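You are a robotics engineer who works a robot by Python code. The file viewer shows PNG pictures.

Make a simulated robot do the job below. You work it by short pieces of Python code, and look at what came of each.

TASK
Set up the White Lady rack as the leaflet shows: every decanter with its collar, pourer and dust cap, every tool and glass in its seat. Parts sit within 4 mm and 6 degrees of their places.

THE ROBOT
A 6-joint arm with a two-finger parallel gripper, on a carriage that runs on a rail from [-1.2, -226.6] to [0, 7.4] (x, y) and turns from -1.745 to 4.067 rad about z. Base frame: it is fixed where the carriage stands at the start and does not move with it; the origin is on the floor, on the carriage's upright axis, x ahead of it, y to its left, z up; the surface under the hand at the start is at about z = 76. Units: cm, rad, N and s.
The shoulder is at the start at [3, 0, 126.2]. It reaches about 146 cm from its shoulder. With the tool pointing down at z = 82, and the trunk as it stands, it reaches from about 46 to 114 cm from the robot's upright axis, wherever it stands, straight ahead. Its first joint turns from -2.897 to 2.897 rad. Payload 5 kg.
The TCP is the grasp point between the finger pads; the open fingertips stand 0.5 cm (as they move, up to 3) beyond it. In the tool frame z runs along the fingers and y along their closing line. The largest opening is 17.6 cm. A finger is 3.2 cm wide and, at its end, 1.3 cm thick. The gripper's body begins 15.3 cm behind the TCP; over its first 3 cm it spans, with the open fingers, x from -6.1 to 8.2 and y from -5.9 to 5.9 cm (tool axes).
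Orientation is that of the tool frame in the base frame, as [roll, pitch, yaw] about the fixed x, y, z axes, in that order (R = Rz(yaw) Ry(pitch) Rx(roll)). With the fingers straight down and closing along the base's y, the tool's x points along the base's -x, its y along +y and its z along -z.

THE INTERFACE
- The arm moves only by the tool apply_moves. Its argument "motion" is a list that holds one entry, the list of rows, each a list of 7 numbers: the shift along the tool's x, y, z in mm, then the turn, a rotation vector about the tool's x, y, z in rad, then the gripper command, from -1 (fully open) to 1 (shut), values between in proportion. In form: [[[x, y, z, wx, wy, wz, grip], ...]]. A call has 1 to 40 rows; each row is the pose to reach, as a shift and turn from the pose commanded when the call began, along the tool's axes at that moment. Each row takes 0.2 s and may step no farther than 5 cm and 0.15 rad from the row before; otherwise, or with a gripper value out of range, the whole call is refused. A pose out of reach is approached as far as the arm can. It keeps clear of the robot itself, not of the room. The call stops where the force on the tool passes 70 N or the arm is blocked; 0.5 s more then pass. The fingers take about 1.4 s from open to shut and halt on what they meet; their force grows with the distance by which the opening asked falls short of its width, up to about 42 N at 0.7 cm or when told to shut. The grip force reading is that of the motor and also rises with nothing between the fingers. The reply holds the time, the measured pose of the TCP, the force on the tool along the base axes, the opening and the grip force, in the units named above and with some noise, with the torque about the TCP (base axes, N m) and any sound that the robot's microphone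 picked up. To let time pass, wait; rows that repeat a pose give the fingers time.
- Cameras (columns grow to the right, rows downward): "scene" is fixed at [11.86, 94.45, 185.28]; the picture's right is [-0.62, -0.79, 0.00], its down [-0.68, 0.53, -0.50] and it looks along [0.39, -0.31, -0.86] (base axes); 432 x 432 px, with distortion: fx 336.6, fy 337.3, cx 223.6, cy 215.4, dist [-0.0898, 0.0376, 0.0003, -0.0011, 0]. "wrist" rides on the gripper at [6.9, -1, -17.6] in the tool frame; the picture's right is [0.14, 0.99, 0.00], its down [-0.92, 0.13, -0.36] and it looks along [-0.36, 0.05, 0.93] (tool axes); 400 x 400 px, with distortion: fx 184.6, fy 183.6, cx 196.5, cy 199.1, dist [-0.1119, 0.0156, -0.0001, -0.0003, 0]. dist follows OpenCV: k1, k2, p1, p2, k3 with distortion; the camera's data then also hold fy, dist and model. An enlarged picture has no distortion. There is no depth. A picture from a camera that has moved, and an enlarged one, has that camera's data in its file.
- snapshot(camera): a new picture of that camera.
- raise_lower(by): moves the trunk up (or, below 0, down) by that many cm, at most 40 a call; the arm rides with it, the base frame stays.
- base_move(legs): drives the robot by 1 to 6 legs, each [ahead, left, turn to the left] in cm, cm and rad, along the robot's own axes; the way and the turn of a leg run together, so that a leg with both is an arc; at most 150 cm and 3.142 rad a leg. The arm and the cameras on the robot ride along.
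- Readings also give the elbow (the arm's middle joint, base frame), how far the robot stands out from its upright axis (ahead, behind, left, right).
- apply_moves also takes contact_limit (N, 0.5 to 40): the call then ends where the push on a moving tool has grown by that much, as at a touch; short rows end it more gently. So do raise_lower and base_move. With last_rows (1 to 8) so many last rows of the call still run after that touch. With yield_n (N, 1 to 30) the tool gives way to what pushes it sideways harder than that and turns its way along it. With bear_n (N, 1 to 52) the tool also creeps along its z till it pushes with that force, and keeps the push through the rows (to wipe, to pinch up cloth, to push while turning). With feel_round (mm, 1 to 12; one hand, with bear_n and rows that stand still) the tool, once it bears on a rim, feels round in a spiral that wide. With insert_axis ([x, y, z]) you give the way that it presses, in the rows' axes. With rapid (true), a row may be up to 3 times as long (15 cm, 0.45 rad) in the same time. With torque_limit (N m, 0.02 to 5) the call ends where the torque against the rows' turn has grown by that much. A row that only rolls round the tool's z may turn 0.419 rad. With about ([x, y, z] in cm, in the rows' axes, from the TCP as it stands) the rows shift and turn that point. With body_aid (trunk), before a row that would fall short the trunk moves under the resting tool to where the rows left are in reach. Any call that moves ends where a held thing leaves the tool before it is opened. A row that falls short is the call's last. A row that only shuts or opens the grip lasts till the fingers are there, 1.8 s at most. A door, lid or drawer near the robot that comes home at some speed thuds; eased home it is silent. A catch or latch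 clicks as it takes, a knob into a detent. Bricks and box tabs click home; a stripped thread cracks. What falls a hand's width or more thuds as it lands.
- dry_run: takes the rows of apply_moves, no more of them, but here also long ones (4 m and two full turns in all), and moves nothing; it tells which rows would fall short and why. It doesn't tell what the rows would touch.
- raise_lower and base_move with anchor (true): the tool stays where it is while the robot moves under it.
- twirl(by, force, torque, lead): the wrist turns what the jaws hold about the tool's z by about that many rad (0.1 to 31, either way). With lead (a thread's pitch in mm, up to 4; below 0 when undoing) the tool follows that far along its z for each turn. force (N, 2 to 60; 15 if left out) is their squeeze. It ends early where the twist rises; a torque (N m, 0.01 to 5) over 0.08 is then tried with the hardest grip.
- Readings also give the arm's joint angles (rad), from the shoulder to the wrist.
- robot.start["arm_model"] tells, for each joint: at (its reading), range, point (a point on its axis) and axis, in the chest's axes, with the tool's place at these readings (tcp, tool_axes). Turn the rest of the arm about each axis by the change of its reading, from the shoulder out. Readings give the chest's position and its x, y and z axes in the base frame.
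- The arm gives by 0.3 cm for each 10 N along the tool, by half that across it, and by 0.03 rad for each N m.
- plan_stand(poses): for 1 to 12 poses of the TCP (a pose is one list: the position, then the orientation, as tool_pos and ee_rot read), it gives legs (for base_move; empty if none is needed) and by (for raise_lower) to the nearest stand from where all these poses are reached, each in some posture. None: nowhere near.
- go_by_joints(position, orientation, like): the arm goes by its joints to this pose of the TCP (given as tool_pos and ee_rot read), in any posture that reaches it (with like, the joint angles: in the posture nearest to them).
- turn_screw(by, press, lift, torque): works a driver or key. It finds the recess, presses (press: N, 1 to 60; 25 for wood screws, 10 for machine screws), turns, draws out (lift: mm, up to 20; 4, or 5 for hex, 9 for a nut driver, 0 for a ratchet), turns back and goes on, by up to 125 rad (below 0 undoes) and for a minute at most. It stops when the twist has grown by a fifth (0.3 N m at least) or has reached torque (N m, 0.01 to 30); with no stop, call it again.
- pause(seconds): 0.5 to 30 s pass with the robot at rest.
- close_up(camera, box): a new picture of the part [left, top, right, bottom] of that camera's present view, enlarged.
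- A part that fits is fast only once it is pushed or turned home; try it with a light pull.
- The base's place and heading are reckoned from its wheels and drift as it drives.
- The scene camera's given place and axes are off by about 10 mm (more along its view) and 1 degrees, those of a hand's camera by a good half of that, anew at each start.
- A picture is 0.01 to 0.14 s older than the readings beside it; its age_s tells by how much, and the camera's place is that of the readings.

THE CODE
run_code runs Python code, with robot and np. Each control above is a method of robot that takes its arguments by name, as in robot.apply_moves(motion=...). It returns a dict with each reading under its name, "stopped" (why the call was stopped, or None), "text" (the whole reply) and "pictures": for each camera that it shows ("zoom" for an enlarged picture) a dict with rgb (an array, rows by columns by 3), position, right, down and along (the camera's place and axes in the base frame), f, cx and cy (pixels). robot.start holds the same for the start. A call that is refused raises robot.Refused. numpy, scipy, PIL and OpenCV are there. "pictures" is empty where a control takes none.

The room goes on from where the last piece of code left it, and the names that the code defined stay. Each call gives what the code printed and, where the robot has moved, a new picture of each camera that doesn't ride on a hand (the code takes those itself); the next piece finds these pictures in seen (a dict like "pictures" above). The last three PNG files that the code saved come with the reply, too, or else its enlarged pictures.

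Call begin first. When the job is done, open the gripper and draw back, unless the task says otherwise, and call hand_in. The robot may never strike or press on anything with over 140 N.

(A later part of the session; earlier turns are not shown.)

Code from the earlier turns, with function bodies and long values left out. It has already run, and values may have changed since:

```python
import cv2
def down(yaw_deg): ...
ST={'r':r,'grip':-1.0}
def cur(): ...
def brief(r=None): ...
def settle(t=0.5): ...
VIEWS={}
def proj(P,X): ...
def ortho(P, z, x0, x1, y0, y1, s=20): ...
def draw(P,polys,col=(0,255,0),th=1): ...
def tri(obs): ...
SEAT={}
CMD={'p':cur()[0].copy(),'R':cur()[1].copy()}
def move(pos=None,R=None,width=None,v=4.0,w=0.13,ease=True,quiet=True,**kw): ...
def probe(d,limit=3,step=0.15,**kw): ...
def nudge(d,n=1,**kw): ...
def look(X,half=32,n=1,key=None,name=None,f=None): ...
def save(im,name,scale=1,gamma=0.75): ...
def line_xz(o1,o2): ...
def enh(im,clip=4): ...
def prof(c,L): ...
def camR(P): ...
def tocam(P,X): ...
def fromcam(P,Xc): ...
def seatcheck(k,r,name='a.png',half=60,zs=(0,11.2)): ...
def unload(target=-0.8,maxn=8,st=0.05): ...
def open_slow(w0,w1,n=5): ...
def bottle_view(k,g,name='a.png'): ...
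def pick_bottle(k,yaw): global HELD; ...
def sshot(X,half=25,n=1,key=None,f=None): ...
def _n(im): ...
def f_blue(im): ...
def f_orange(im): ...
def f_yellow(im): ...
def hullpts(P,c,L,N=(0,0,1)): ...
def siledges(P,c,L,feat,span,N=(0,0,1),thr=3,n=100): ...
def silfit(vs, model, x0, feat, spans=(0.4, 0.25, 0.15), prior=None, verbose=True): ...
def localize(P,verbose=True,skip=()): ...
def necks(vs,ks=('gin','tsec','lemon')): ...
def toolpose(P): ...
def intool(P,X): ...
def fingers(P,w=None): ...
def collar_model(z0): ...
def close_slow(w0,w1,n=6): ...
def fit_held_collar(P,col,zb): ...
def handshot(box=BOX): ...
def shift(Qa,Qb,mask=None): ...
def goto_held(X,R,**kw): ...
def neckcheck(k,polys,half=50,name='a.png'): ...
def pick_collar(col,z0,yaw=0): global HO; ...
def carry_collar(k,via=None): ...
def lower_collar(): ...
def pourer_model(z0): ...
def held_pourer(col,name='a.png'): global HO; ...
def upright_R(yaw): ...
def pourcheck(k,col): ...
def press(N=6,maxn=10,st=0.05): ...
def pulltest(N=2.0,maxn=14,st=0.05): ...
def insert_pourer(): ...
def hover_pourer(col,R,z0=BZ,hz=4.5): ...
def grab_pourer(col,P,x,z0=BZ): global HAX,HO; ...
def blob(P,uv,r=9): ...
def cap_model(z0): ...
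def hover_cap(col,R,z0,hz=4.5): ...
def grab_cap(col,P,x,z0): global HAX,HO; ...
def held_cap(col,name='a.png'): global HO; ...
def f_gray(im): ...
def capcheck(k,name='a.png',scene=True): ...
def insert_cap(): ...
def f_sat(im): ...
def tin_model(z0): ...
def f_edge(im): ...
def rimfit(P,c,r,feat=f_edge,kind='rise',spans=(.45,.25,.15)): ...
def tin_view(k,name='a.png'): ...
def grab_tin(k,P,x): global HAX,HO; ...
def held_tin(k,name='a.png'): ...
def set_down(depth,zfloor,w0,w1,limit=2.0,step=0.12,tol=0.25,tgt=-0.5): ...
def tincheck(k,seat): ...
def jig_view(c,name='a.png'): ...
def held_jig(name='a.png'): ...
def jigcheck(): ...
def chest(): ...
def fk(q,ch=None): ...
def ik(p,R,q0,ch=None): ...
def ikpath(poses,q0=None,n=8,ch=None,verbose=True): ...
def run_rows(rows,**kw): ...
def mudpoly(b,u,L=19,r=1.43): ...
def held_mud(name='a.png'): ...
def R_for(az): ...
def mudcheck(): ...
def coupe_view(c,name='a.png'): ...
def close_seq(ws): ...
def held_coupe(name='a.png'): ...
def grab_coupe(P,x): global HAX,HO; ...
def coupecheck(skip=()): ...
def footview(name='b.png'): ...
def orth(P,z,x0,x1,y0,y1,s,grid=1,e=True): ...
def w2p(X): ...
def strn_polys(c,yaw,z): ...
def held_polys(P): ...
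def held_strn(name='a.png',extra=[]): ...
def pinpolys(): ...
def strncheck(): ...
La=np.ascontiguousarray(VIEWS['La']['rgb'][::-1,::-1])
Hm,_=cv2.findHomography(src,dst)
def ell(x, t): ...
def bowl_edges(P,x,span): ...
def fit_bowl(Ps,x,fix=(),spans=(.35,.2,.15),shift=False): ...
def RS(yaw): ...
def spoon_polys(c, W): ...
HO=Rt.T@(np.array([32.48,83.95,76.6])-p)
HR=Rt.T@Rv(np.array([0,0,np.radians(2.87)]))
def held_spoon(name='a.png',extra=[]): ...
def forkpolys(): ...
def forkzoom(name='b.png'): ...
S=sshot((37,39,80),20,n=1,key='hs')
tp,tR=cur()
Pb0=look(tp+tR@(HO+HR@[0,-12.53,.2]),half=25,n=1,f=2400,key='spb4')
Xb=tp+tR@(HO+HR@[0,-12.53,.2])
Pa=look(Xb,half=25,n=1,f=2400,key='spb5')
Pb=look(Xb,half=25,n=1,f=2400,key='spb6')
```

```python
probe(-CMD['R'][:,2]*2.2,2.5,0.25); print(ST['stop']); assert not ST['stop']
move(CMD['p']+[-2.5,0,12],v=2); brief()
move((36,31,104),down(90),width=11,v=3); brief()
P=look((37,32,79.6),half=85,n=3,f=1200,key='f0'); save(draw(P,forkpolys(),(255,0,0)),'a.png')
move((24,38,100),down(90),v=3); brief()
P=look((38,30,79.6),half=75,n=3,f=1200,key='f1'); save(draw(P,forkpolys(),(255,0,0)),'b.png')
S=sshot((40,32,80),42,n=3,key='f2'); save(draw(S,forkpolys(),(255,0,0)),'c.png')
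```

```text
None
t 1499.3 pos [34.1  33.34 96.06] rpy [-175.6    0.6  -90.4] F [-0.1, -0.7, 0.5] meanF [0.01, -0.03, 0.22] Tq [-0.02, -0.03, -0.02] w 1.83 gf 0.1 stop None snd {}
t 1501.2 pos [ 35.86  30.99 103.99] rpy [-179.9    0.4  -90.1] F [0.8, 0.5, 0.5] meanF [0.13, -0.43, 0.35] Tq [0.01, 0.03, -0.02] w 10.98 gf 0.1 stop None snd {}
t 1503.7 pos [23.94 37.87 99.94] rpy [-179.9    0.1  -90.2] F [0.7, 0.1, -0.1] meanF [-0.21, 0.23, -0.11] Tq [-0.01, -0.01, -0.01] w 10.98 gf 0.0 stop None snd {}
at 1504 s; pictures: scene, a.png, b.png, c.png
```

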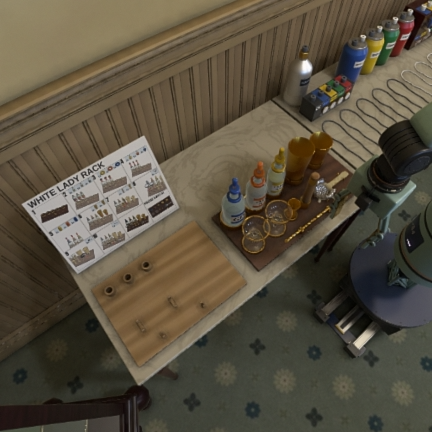

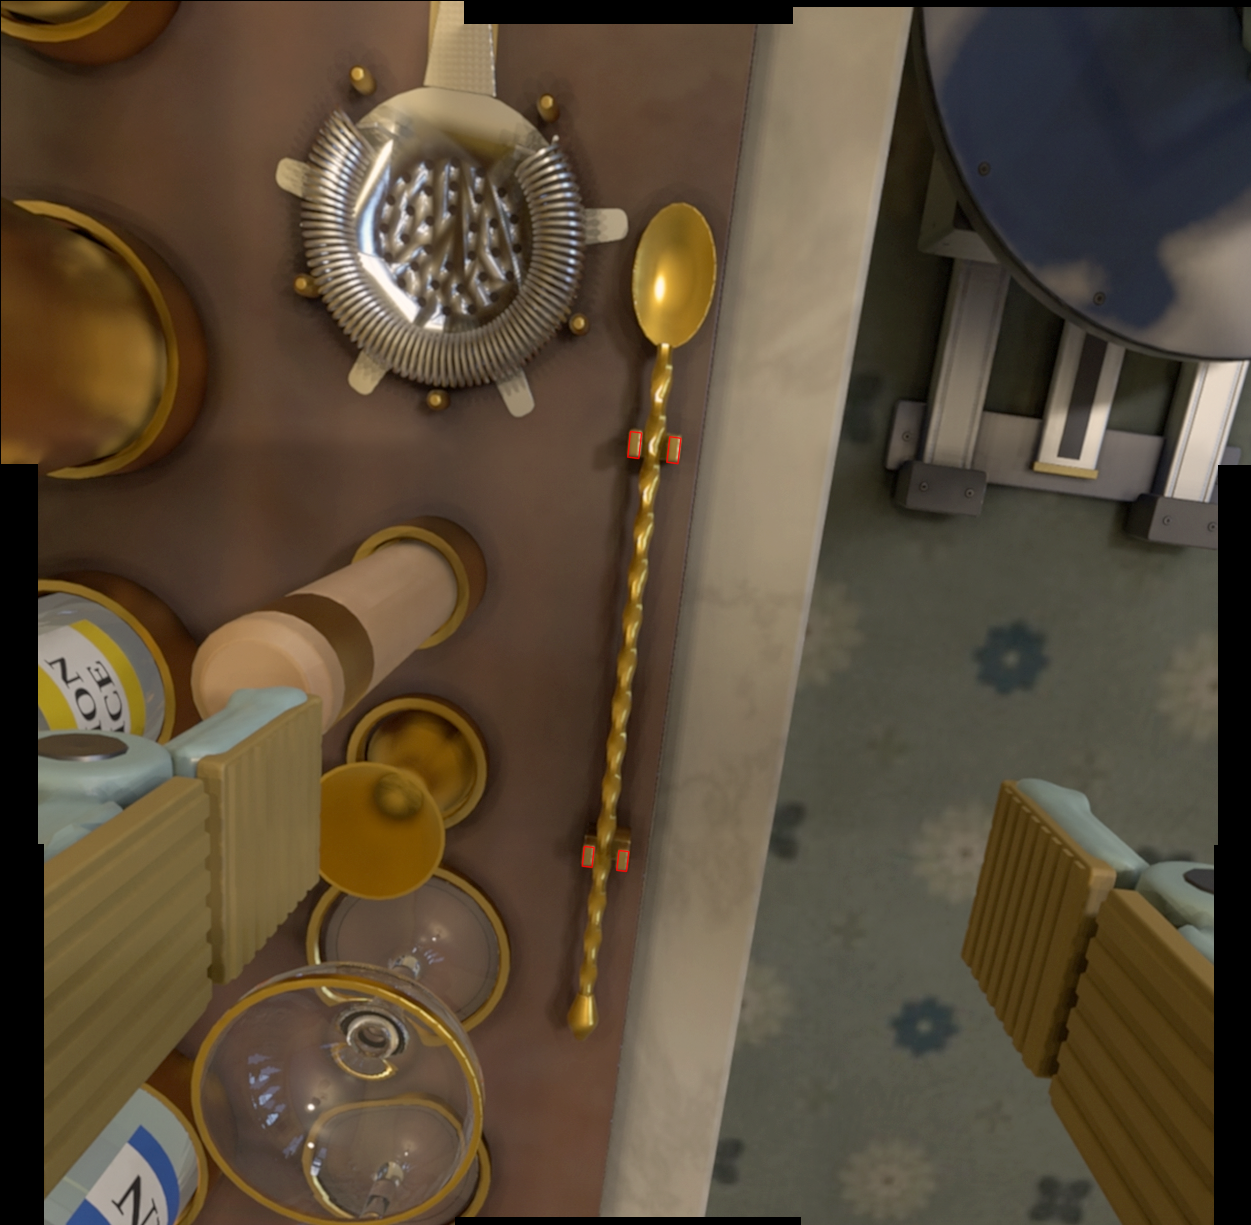

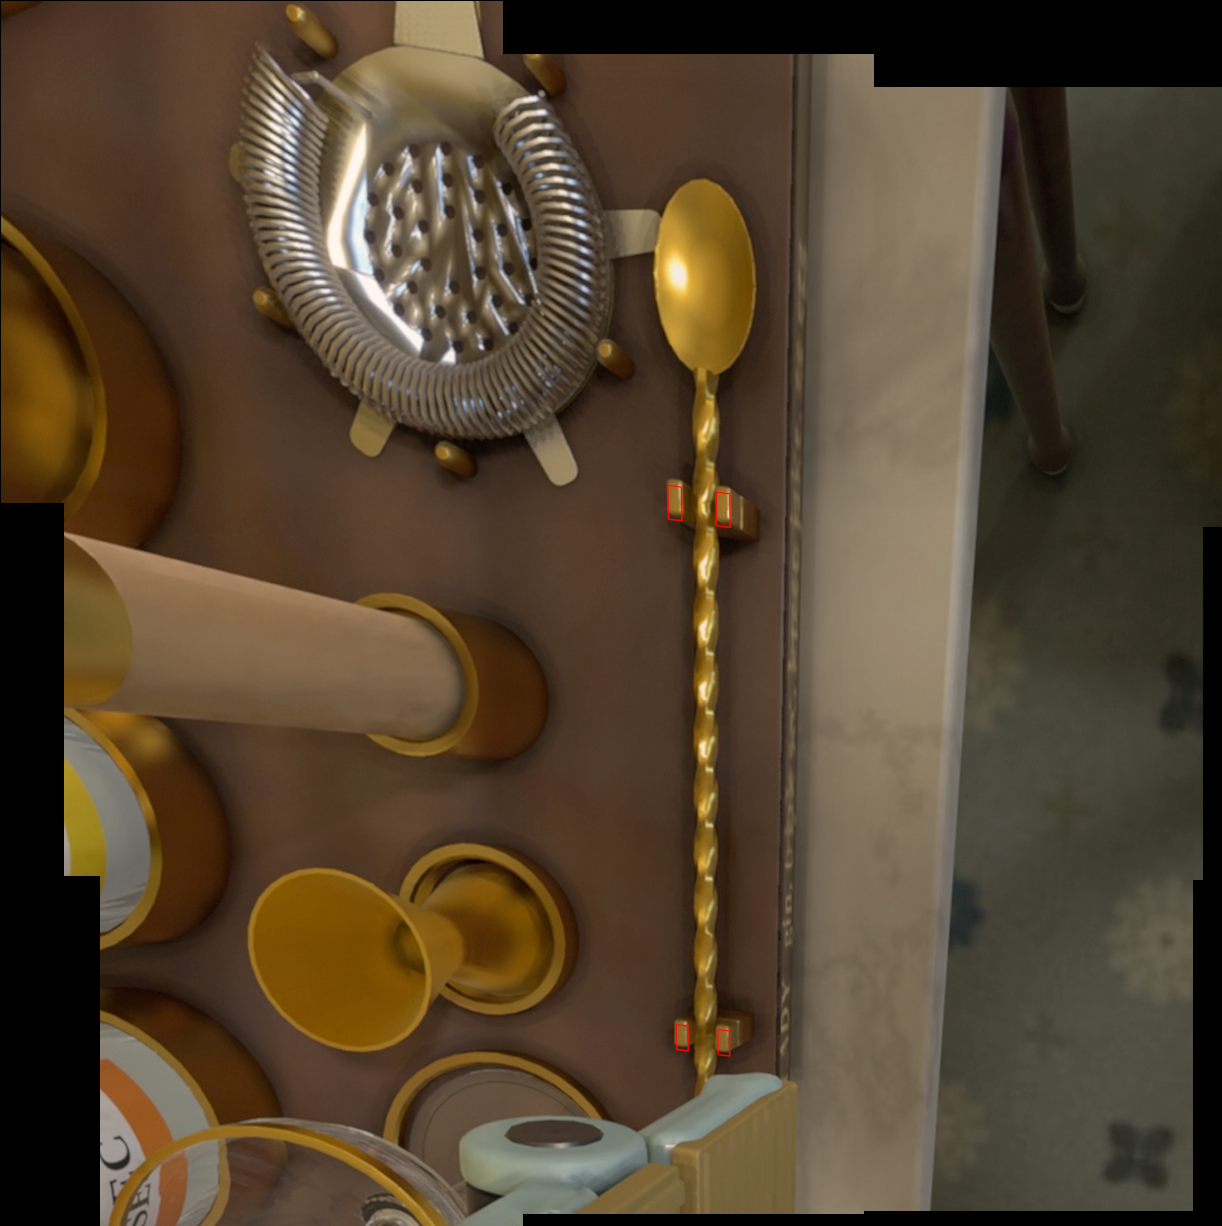

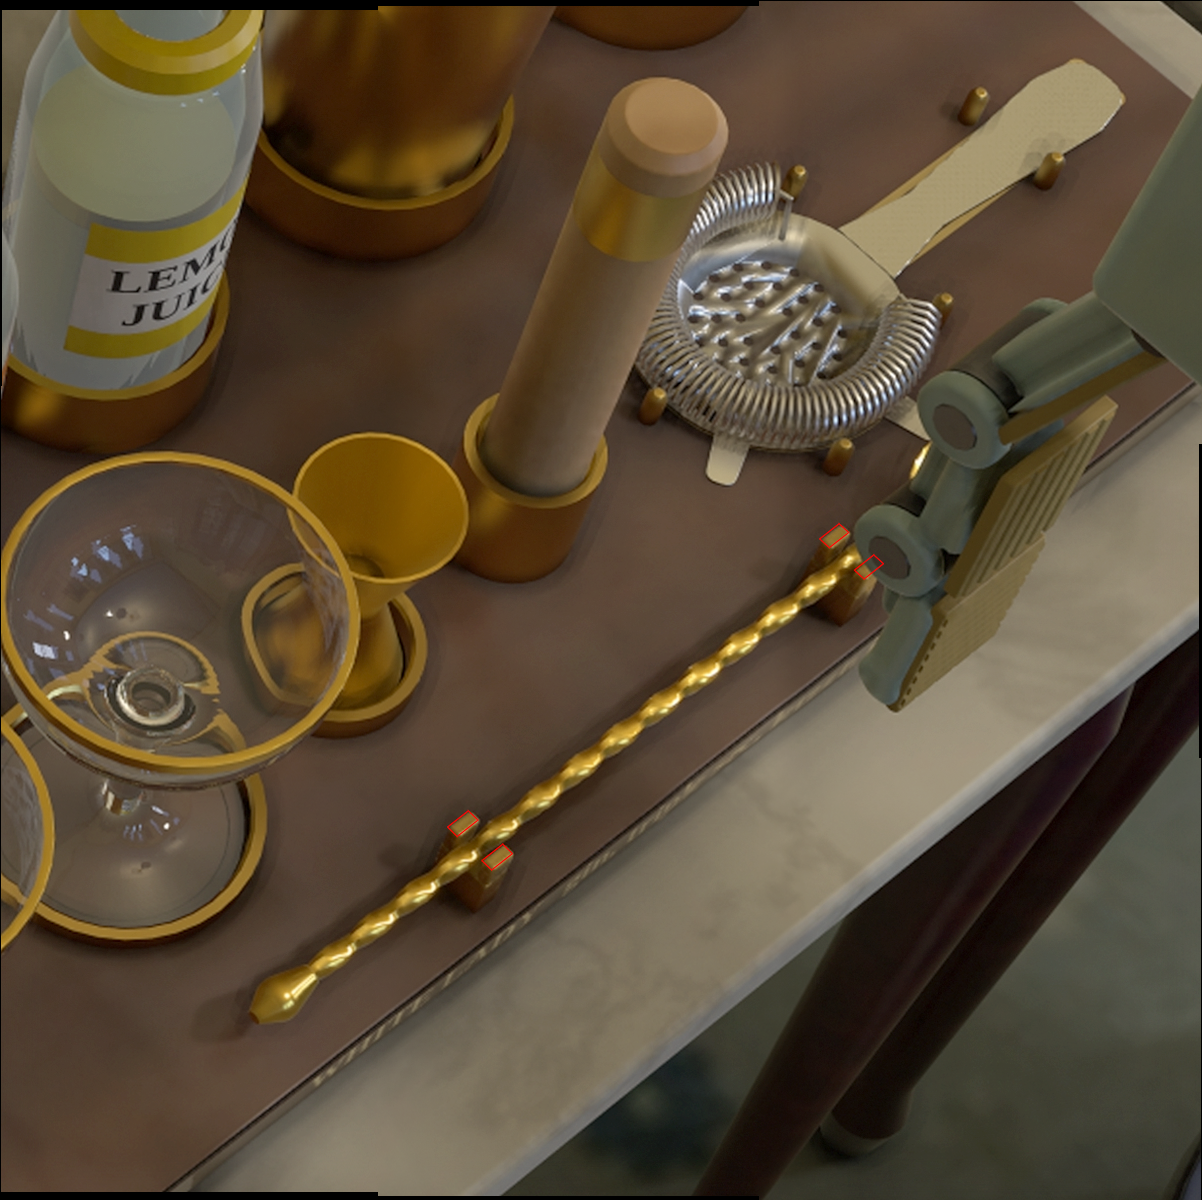

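```python
f0,f1=VIEWS['f0'],VIEWS['f1']
s=40; A=np.array([[0,-s,50*s],[-s,0,40*s],[0,0,1.]])
o=cv2.warpPerspective(La,A@Hm,(35*s,6*s),flags=cv2.INTER_CUBIC); o=np.clip(o.astype(float)*2.2,0,255).astype(np.uint8)
g=ortho(f0,79.7,34,40,15,50,s); g=g if isinstance(g,np.ndarray) else g['rgb']
im=np.ascontiguousarray(np.vstack([o,g[:6*s,:35*s]]))
for y_ in (46.55,39.74,25.75,22.78,18.98): cv2.line(im,(int((50-y_)*s),0),(int((50-y_)*s),im.shape[0]),(0,255,255),1)
save(im,'a.png')
move((42,24,108),down(90),v=3); brief()
P=look((37,21,79.8),half=22,n=1,f=3000,key='f3')
move((52,10,112),down(90),v=3); brief()
P=look((37,21,79.8),half=22,n=1,f=3000,key='f4')
S=sshot((37,21,79.8),12,key='f5')
B2=fit_bowl([f0,f1,VIEWS['f3'],VIEWS['f4'],S],[36.88,20.9,79.8,np.radians(-.3),0,0,1.98,1.23],shift=True,spans=(.25,.15,.12))
def cr(P,X,h):
    u=proj(P,X)[0].astype(int); Q=draw(P,[ell(B2,np.linspace(0,6.283,50))[0]])['rgb']; Q=cv2.copyMakeBorder(Q,h,h,h,h,cv2.BORDER_CONSTANT); return cv2.resize(Q[u[1]:u[1]+2*h,u[0]:u[0]+2*h],(300,300))
save(np.hstack([cr(P,B2[:3],int(P['f']*2.6/np.linalg.norm(P['position']-B2[:3]))) for P in (f0,f1,VIEWS['f3'],VIEWS['f4'],S)]),'b.png')
```

```text
t 1507.2 pos [ 41.94  23.89 107.84] rpy [-179.9    0.1  -90.2] F [-0.5, -0.2, 0.6] meanF [-0.01, -0.03, -0.1] Tq [0.0, -0.01, -0.02] w 10.98 gf 0.0 stop None snd {}
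t 1509.9 pos [ 52.03   9.89 111.9 ] rpy [-179.9    0.   -90.1] F [0.6, 0.0, -1.0] meanF [-0.01, -0.08, -0.27] Tq [0.01, 0.0, 0.03] w 10.98 gf 0.1 stop None snd {}
bowl [36.94 20.84 79.78] ypr [-0.09  0.22  0.02] [2.03 1.26] n [79, 80, 79, 37, 54] res 0.01183562421851364 [-0.02  0.01  0.04  0.07 -0.05  0.01 -0.02 -0.04  0.07 -0.04]
at 1510 s; pictures: scene, a.png, b.png
```

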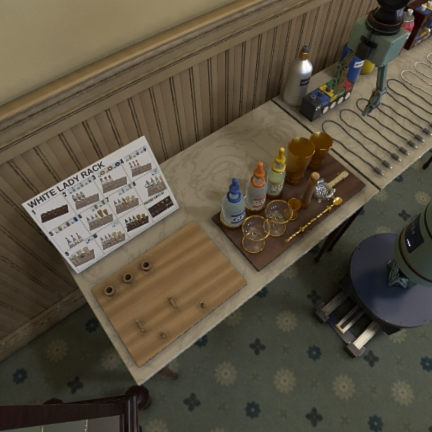

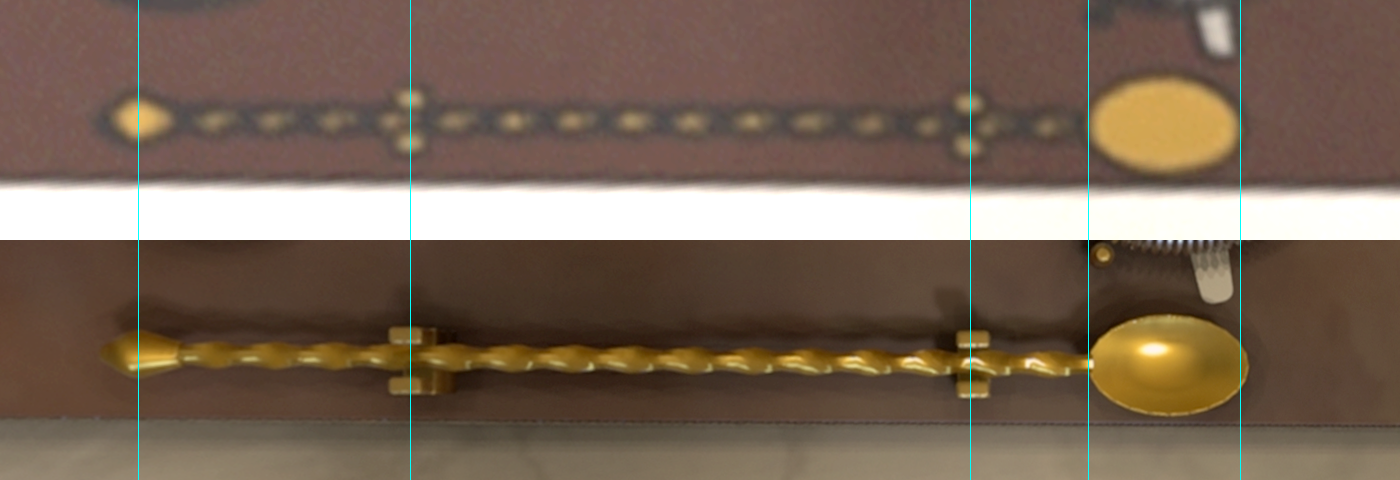

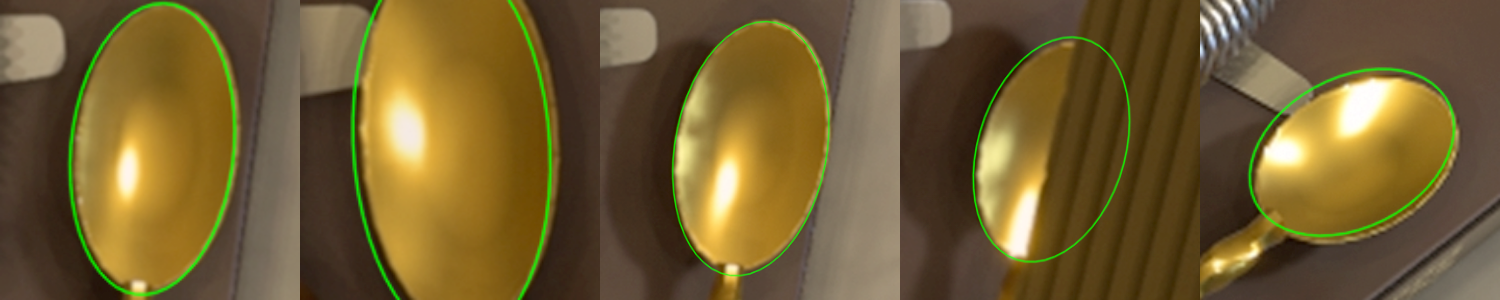

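```python
move((50,18,122),down(90),width=17.6,v=3.5)
move((52,36,126),down(90),v=3.5); brief()
P=look((49,33,82),half=100,n=3,f=1000,key='g0'); save(P,'a.png')
move((30,42,124),down(90),v=3.5); brief()
P=look((54,42,90),half=70,n=3,f=1400,key='g1'); save(P,'b.png')
move((45,0,132),down(90),v=4); settle(3); brief()
S=sshot((50,35,85),85,n=4,key='g2'); save(S,'c.png')
```

```text
t 1514.5 pos [ 52.06  36.09 126.01] rpy [179.8   0.2 -89.7] F [0.4, -0.2, -0.7] meanF [-0.52, -0.08, 0.45] Tq [-0.02, 0.0, 0.01] w 17.59 gf 0.2 stop None snd {}
t 1517.6 pos [ 29.98  41.87 124.06] rpy [-179.9    0.   -90.1] F [-1.0, 0.0, -0.5] meanF [-0.1, -0.08, -0.11] Tq [0.01, 0.0, 0.01] w 17.59 gf 0.1 stop None snd {}
t 1524.9 pos [ 45.06   0.06 131.96] rpy [-179.9   -0.1  -90.1] F [0.2, -0.3, 0.0] meanF [-0.11, 0.03, 0.06] Tq [0.01, 0.04, -0.03] w 17.59 gf 0.1 stop None snd {}
at 1525 s; pictures: scene, a.png, b.png, c.png
```

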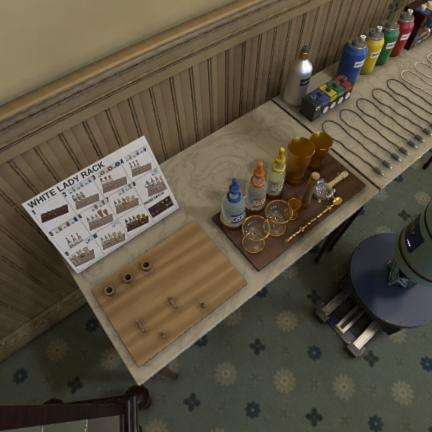

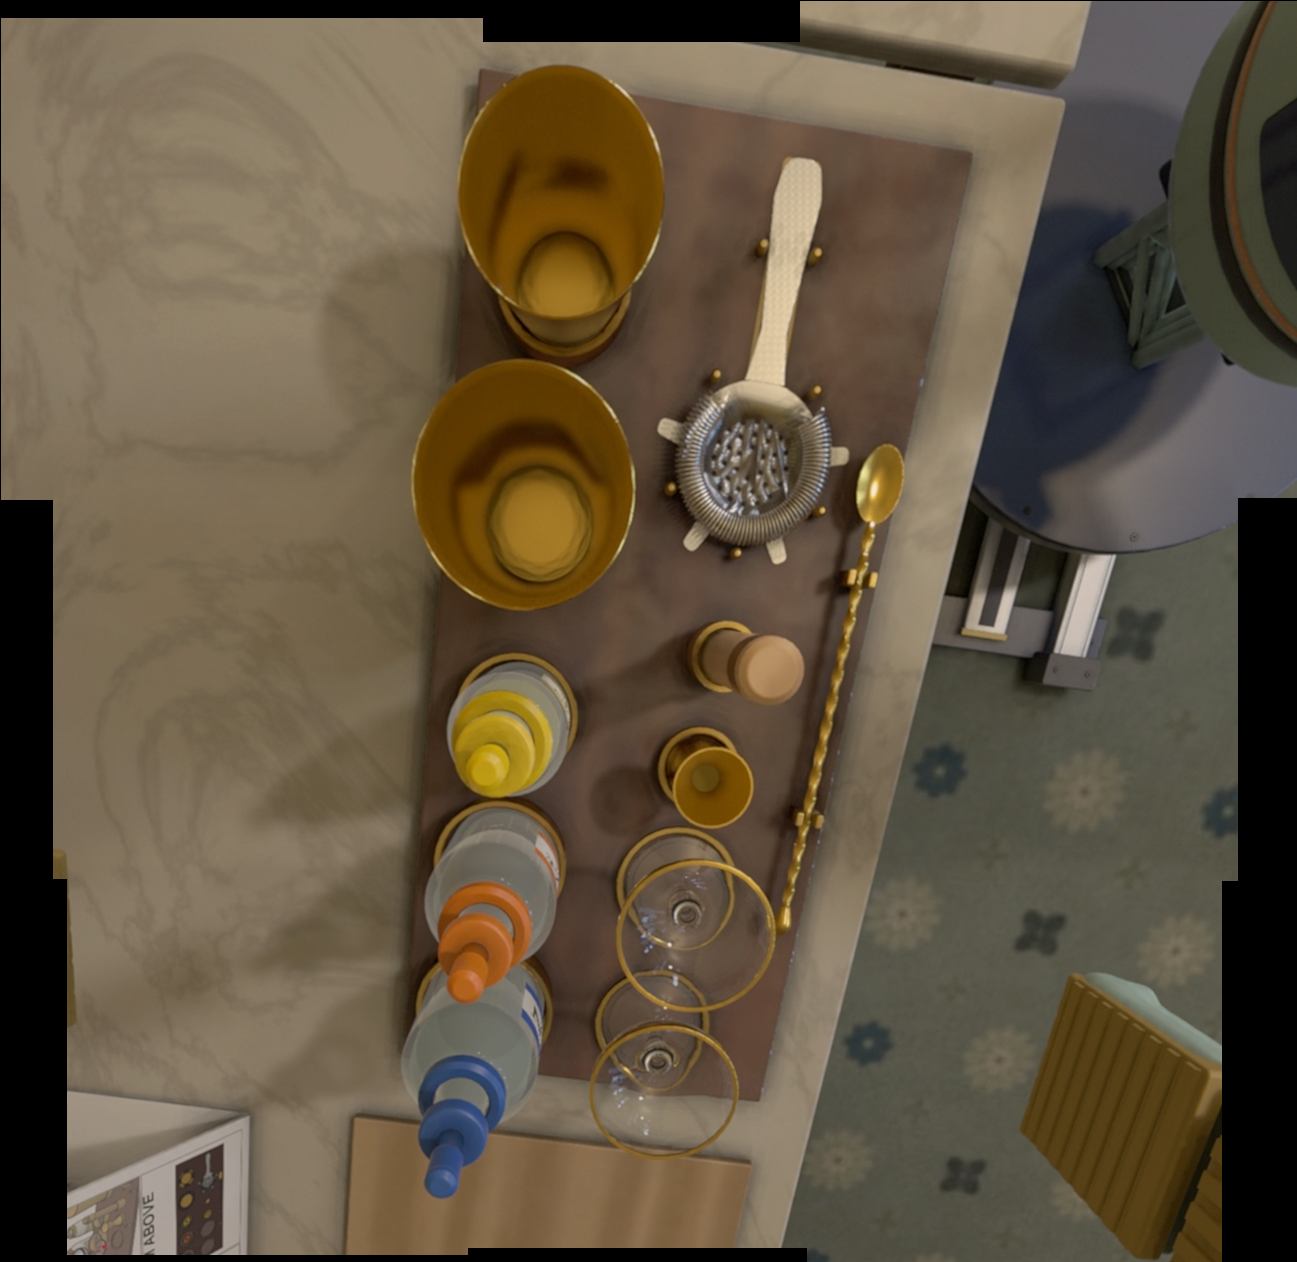

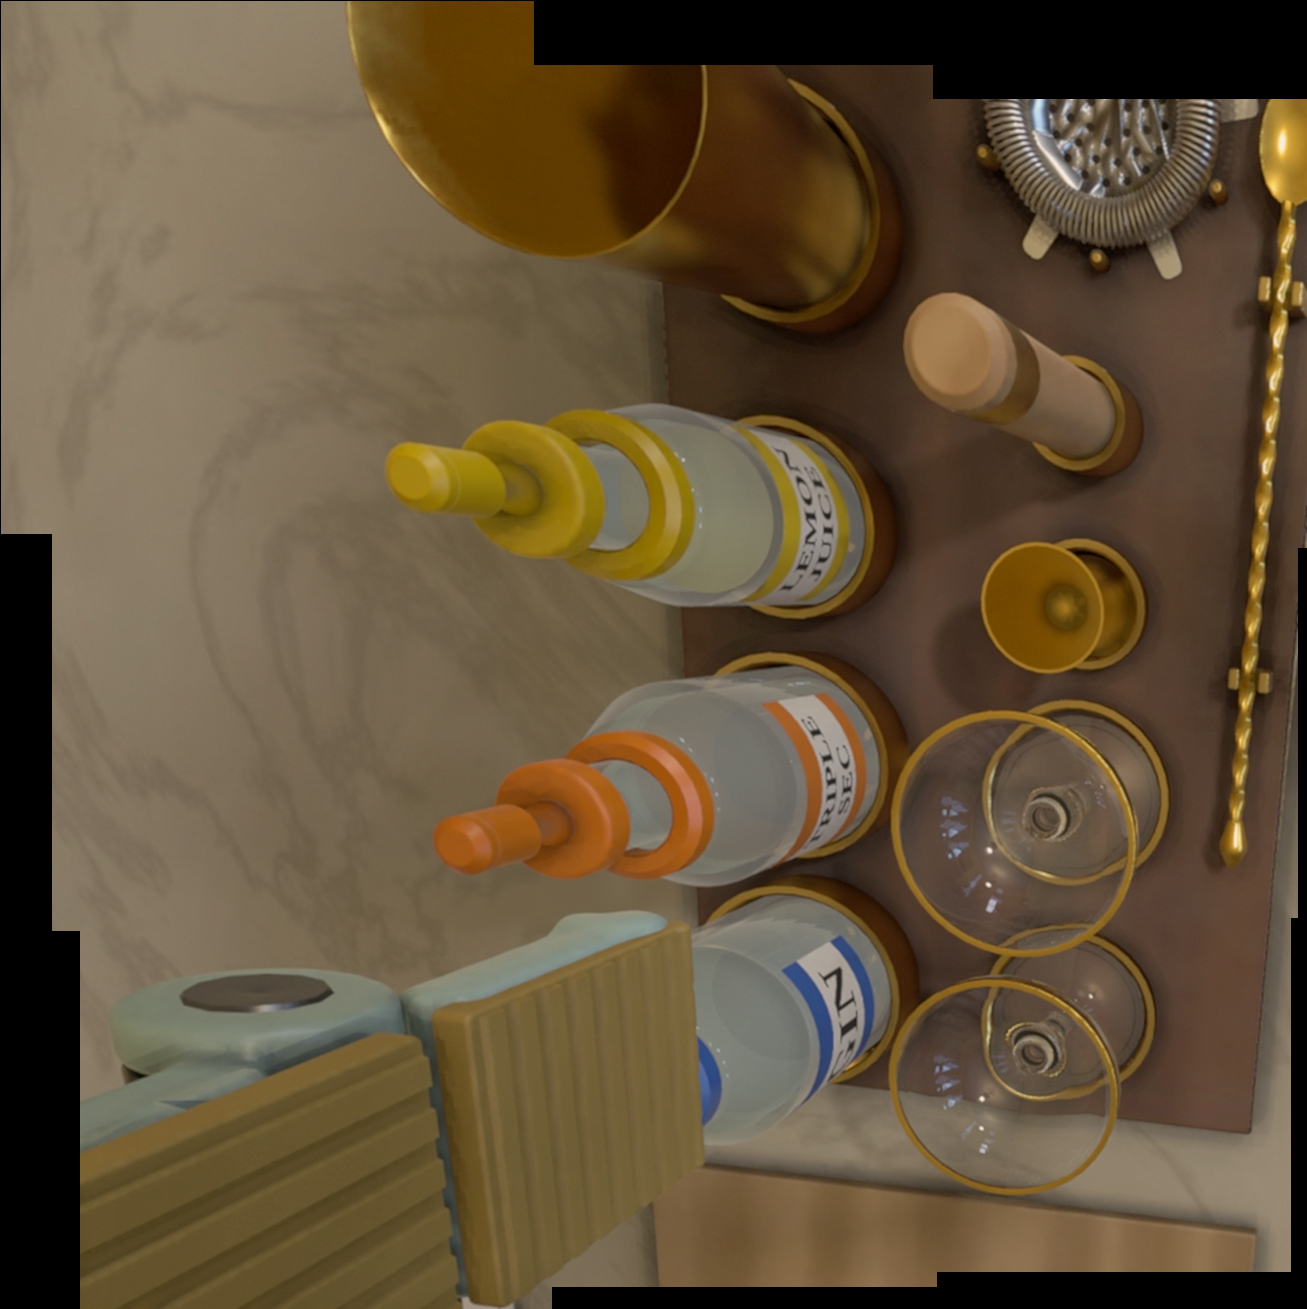

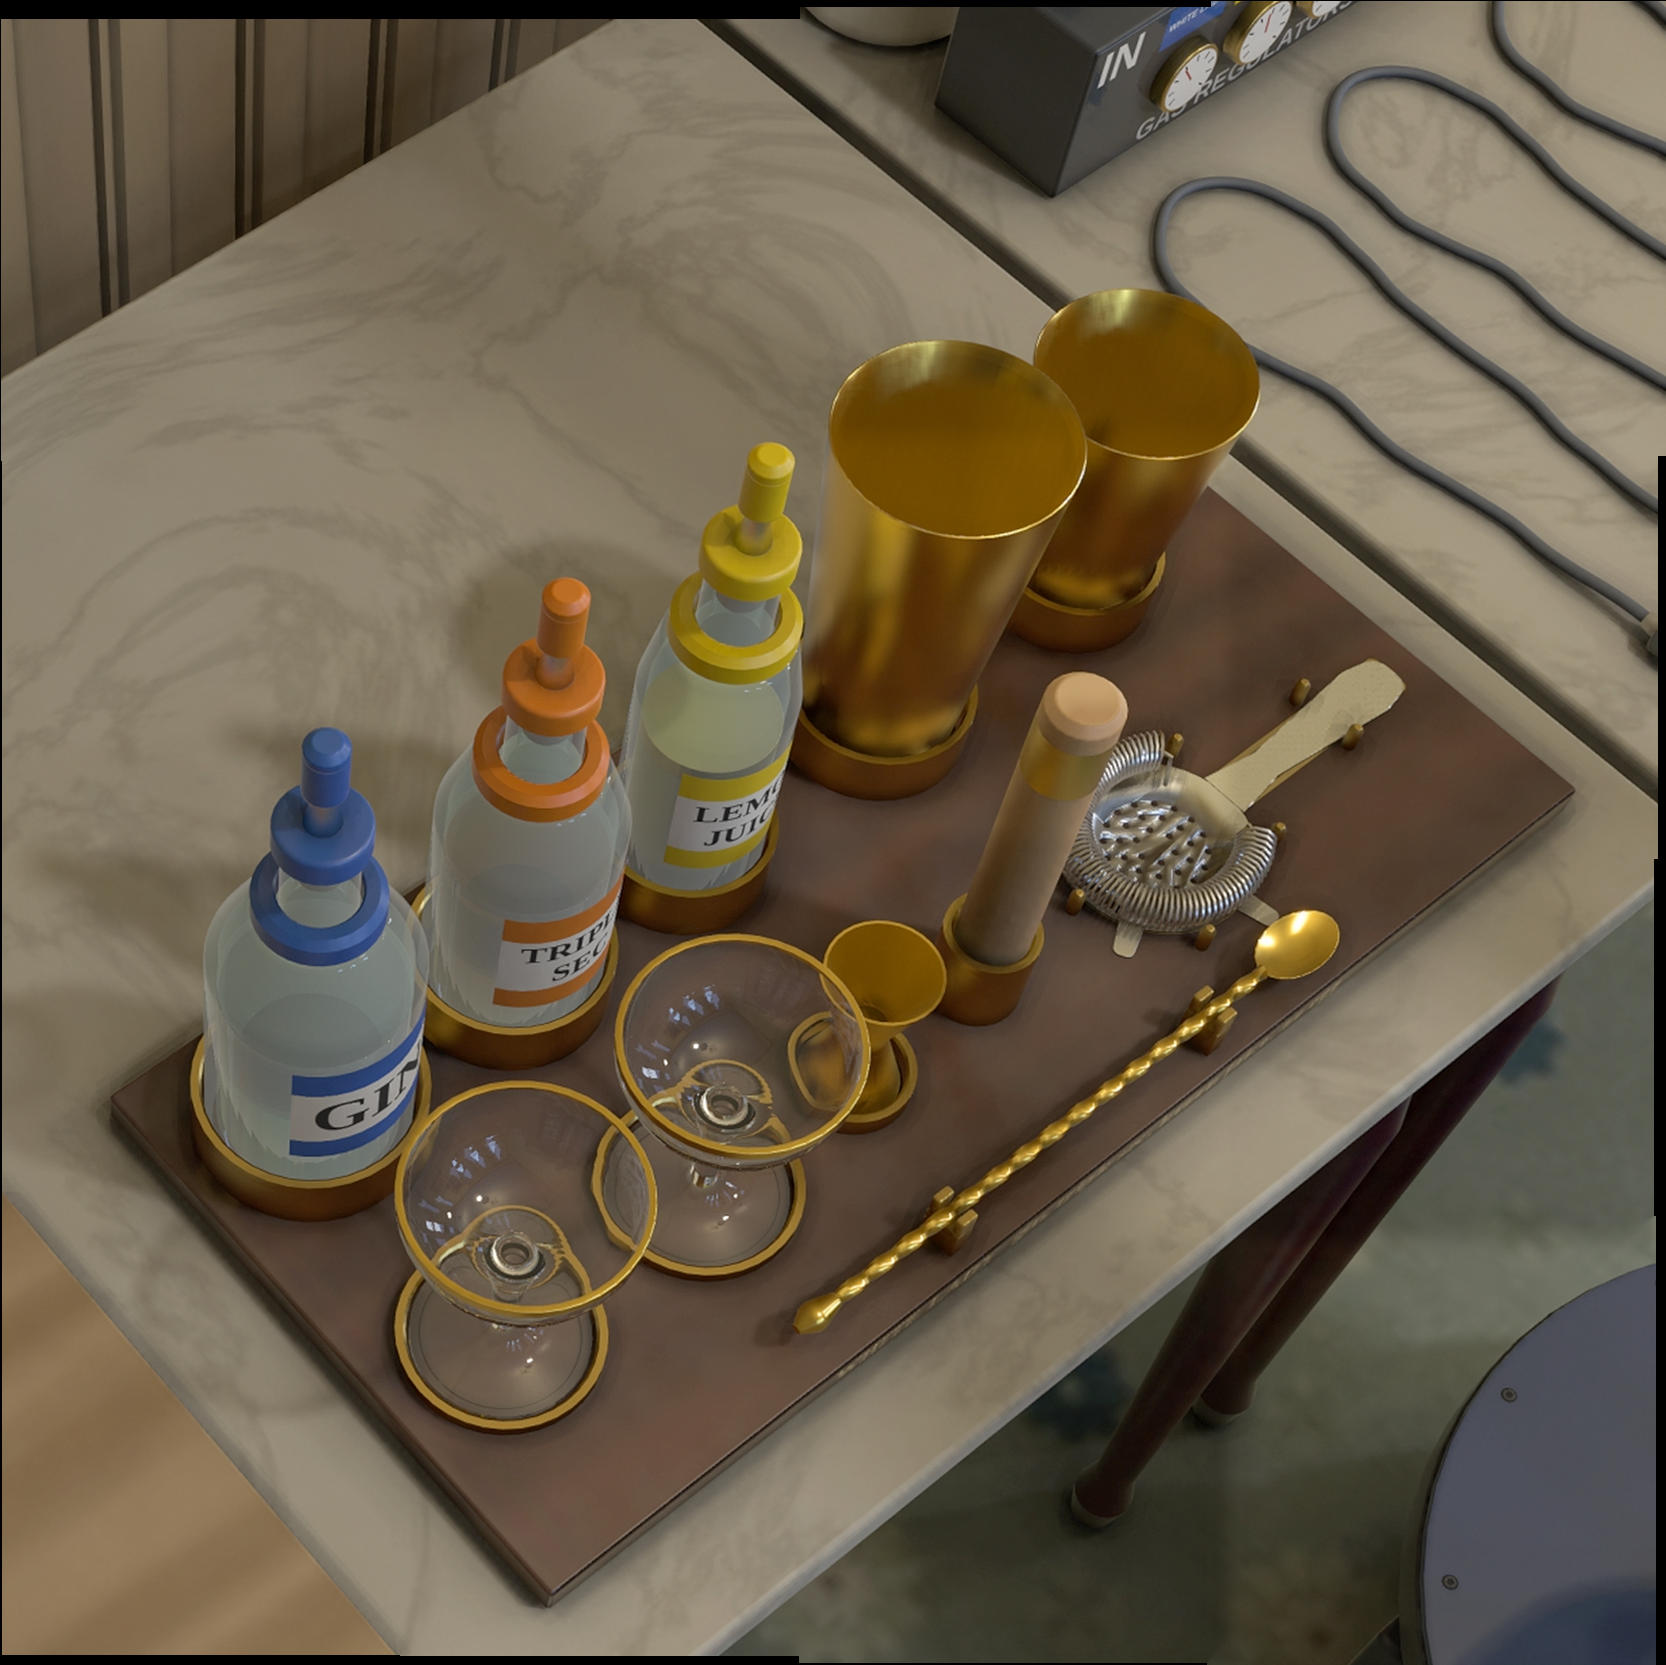

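```python
g0,g1,g2=VIEWS['g0'],VIEWS['g1'],VIEWS['g2']
for nm,obs_ in [('gin',[(g0,(441,1182)),(g2,(327,742))]),('tsec',[(g0,(465,985)),(g1,(455,845)),(g2,(566,593))]),('lemon',[(g0,(485,768)),(g1,(410,476)),(g2,(772,458))]),('mud',[(g0,(772,670)),(g1,(948,350)),(g2,(1085,706))]),('jig',[(g0,(713,787)),(g1,(1042,607)),(g2,(885,973))]),('cp1',[(g0,(665,1090)),(g1,(1004,1086)),(g2,(526,1197))]),('cp2',[(g0,(696,935)),(g1,(1014,833)),(g2,(742,1044))]),('tinL',[(g0,(524,484)),(g2,(957,439))])]:
    X,e=tri(obs_); print(nm,X,'off',X[:2]-SEAT[nm][:2],e)
S=robot.snapshot(camera='scene')['pictures']['scene']['rgb']; S0_=robot.start['pictures']['scene']['rgb']
save(np.hstack([S0_,S,np.clip(abs(S.astype(int)-S0_)*3,0,255).astype(np.uint8)]),'a.png',1.3)
```

```text
gin [ 56.    54.9  102.23] off [ 0.15 -0.17] [0.022, 0.022]
tsec [ 55.74  44.97 102.21] off [-0.04 -0.1 ] [0.031, 0.054, 0.031]
lemon [ 55.73  35.74 102.16] off [ 0.01 -0.14] [0.027, 0.053, 0.069]
mud [44.12 30.75 96.27] off [ 0.03 -0.11] [0.056, 0.141, 0.099]
jig [44.14 37.58 85.46] off [ 0.01 -0.07] [0.095, 0.087, 0.031]
cp1 [44.34 55.25 88.7 ] off [ 0.07 -0.18] [0.035, 0.032, 0.026]
cp2 [44.14 45.38 88.72] off [-0.05 -0.07] [0.076, 0.087, 0.019]
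tinL [55.77 24.84 95.07] off [ 0.12 -0.25] [0.006, 0.006]
at 1525 s; pictures: a.png
```

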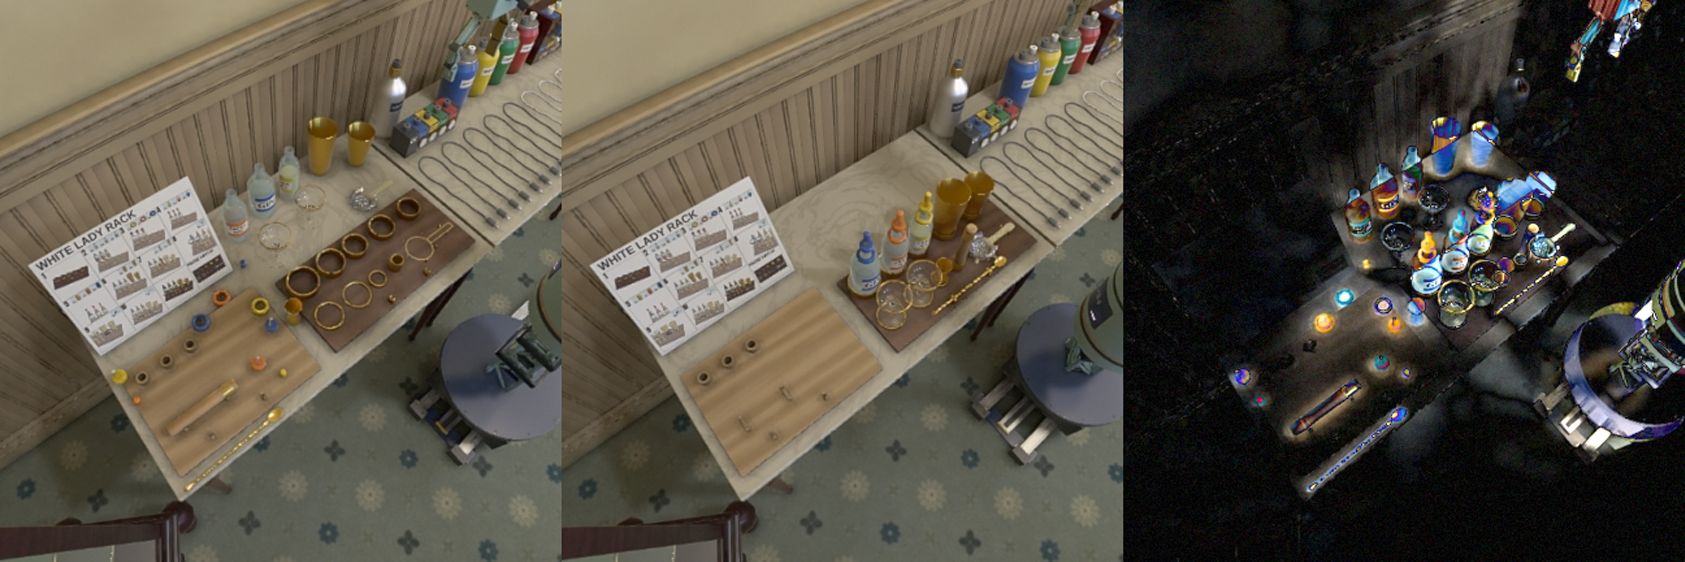

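Request:
hand_in()

```text
Handed in.
```

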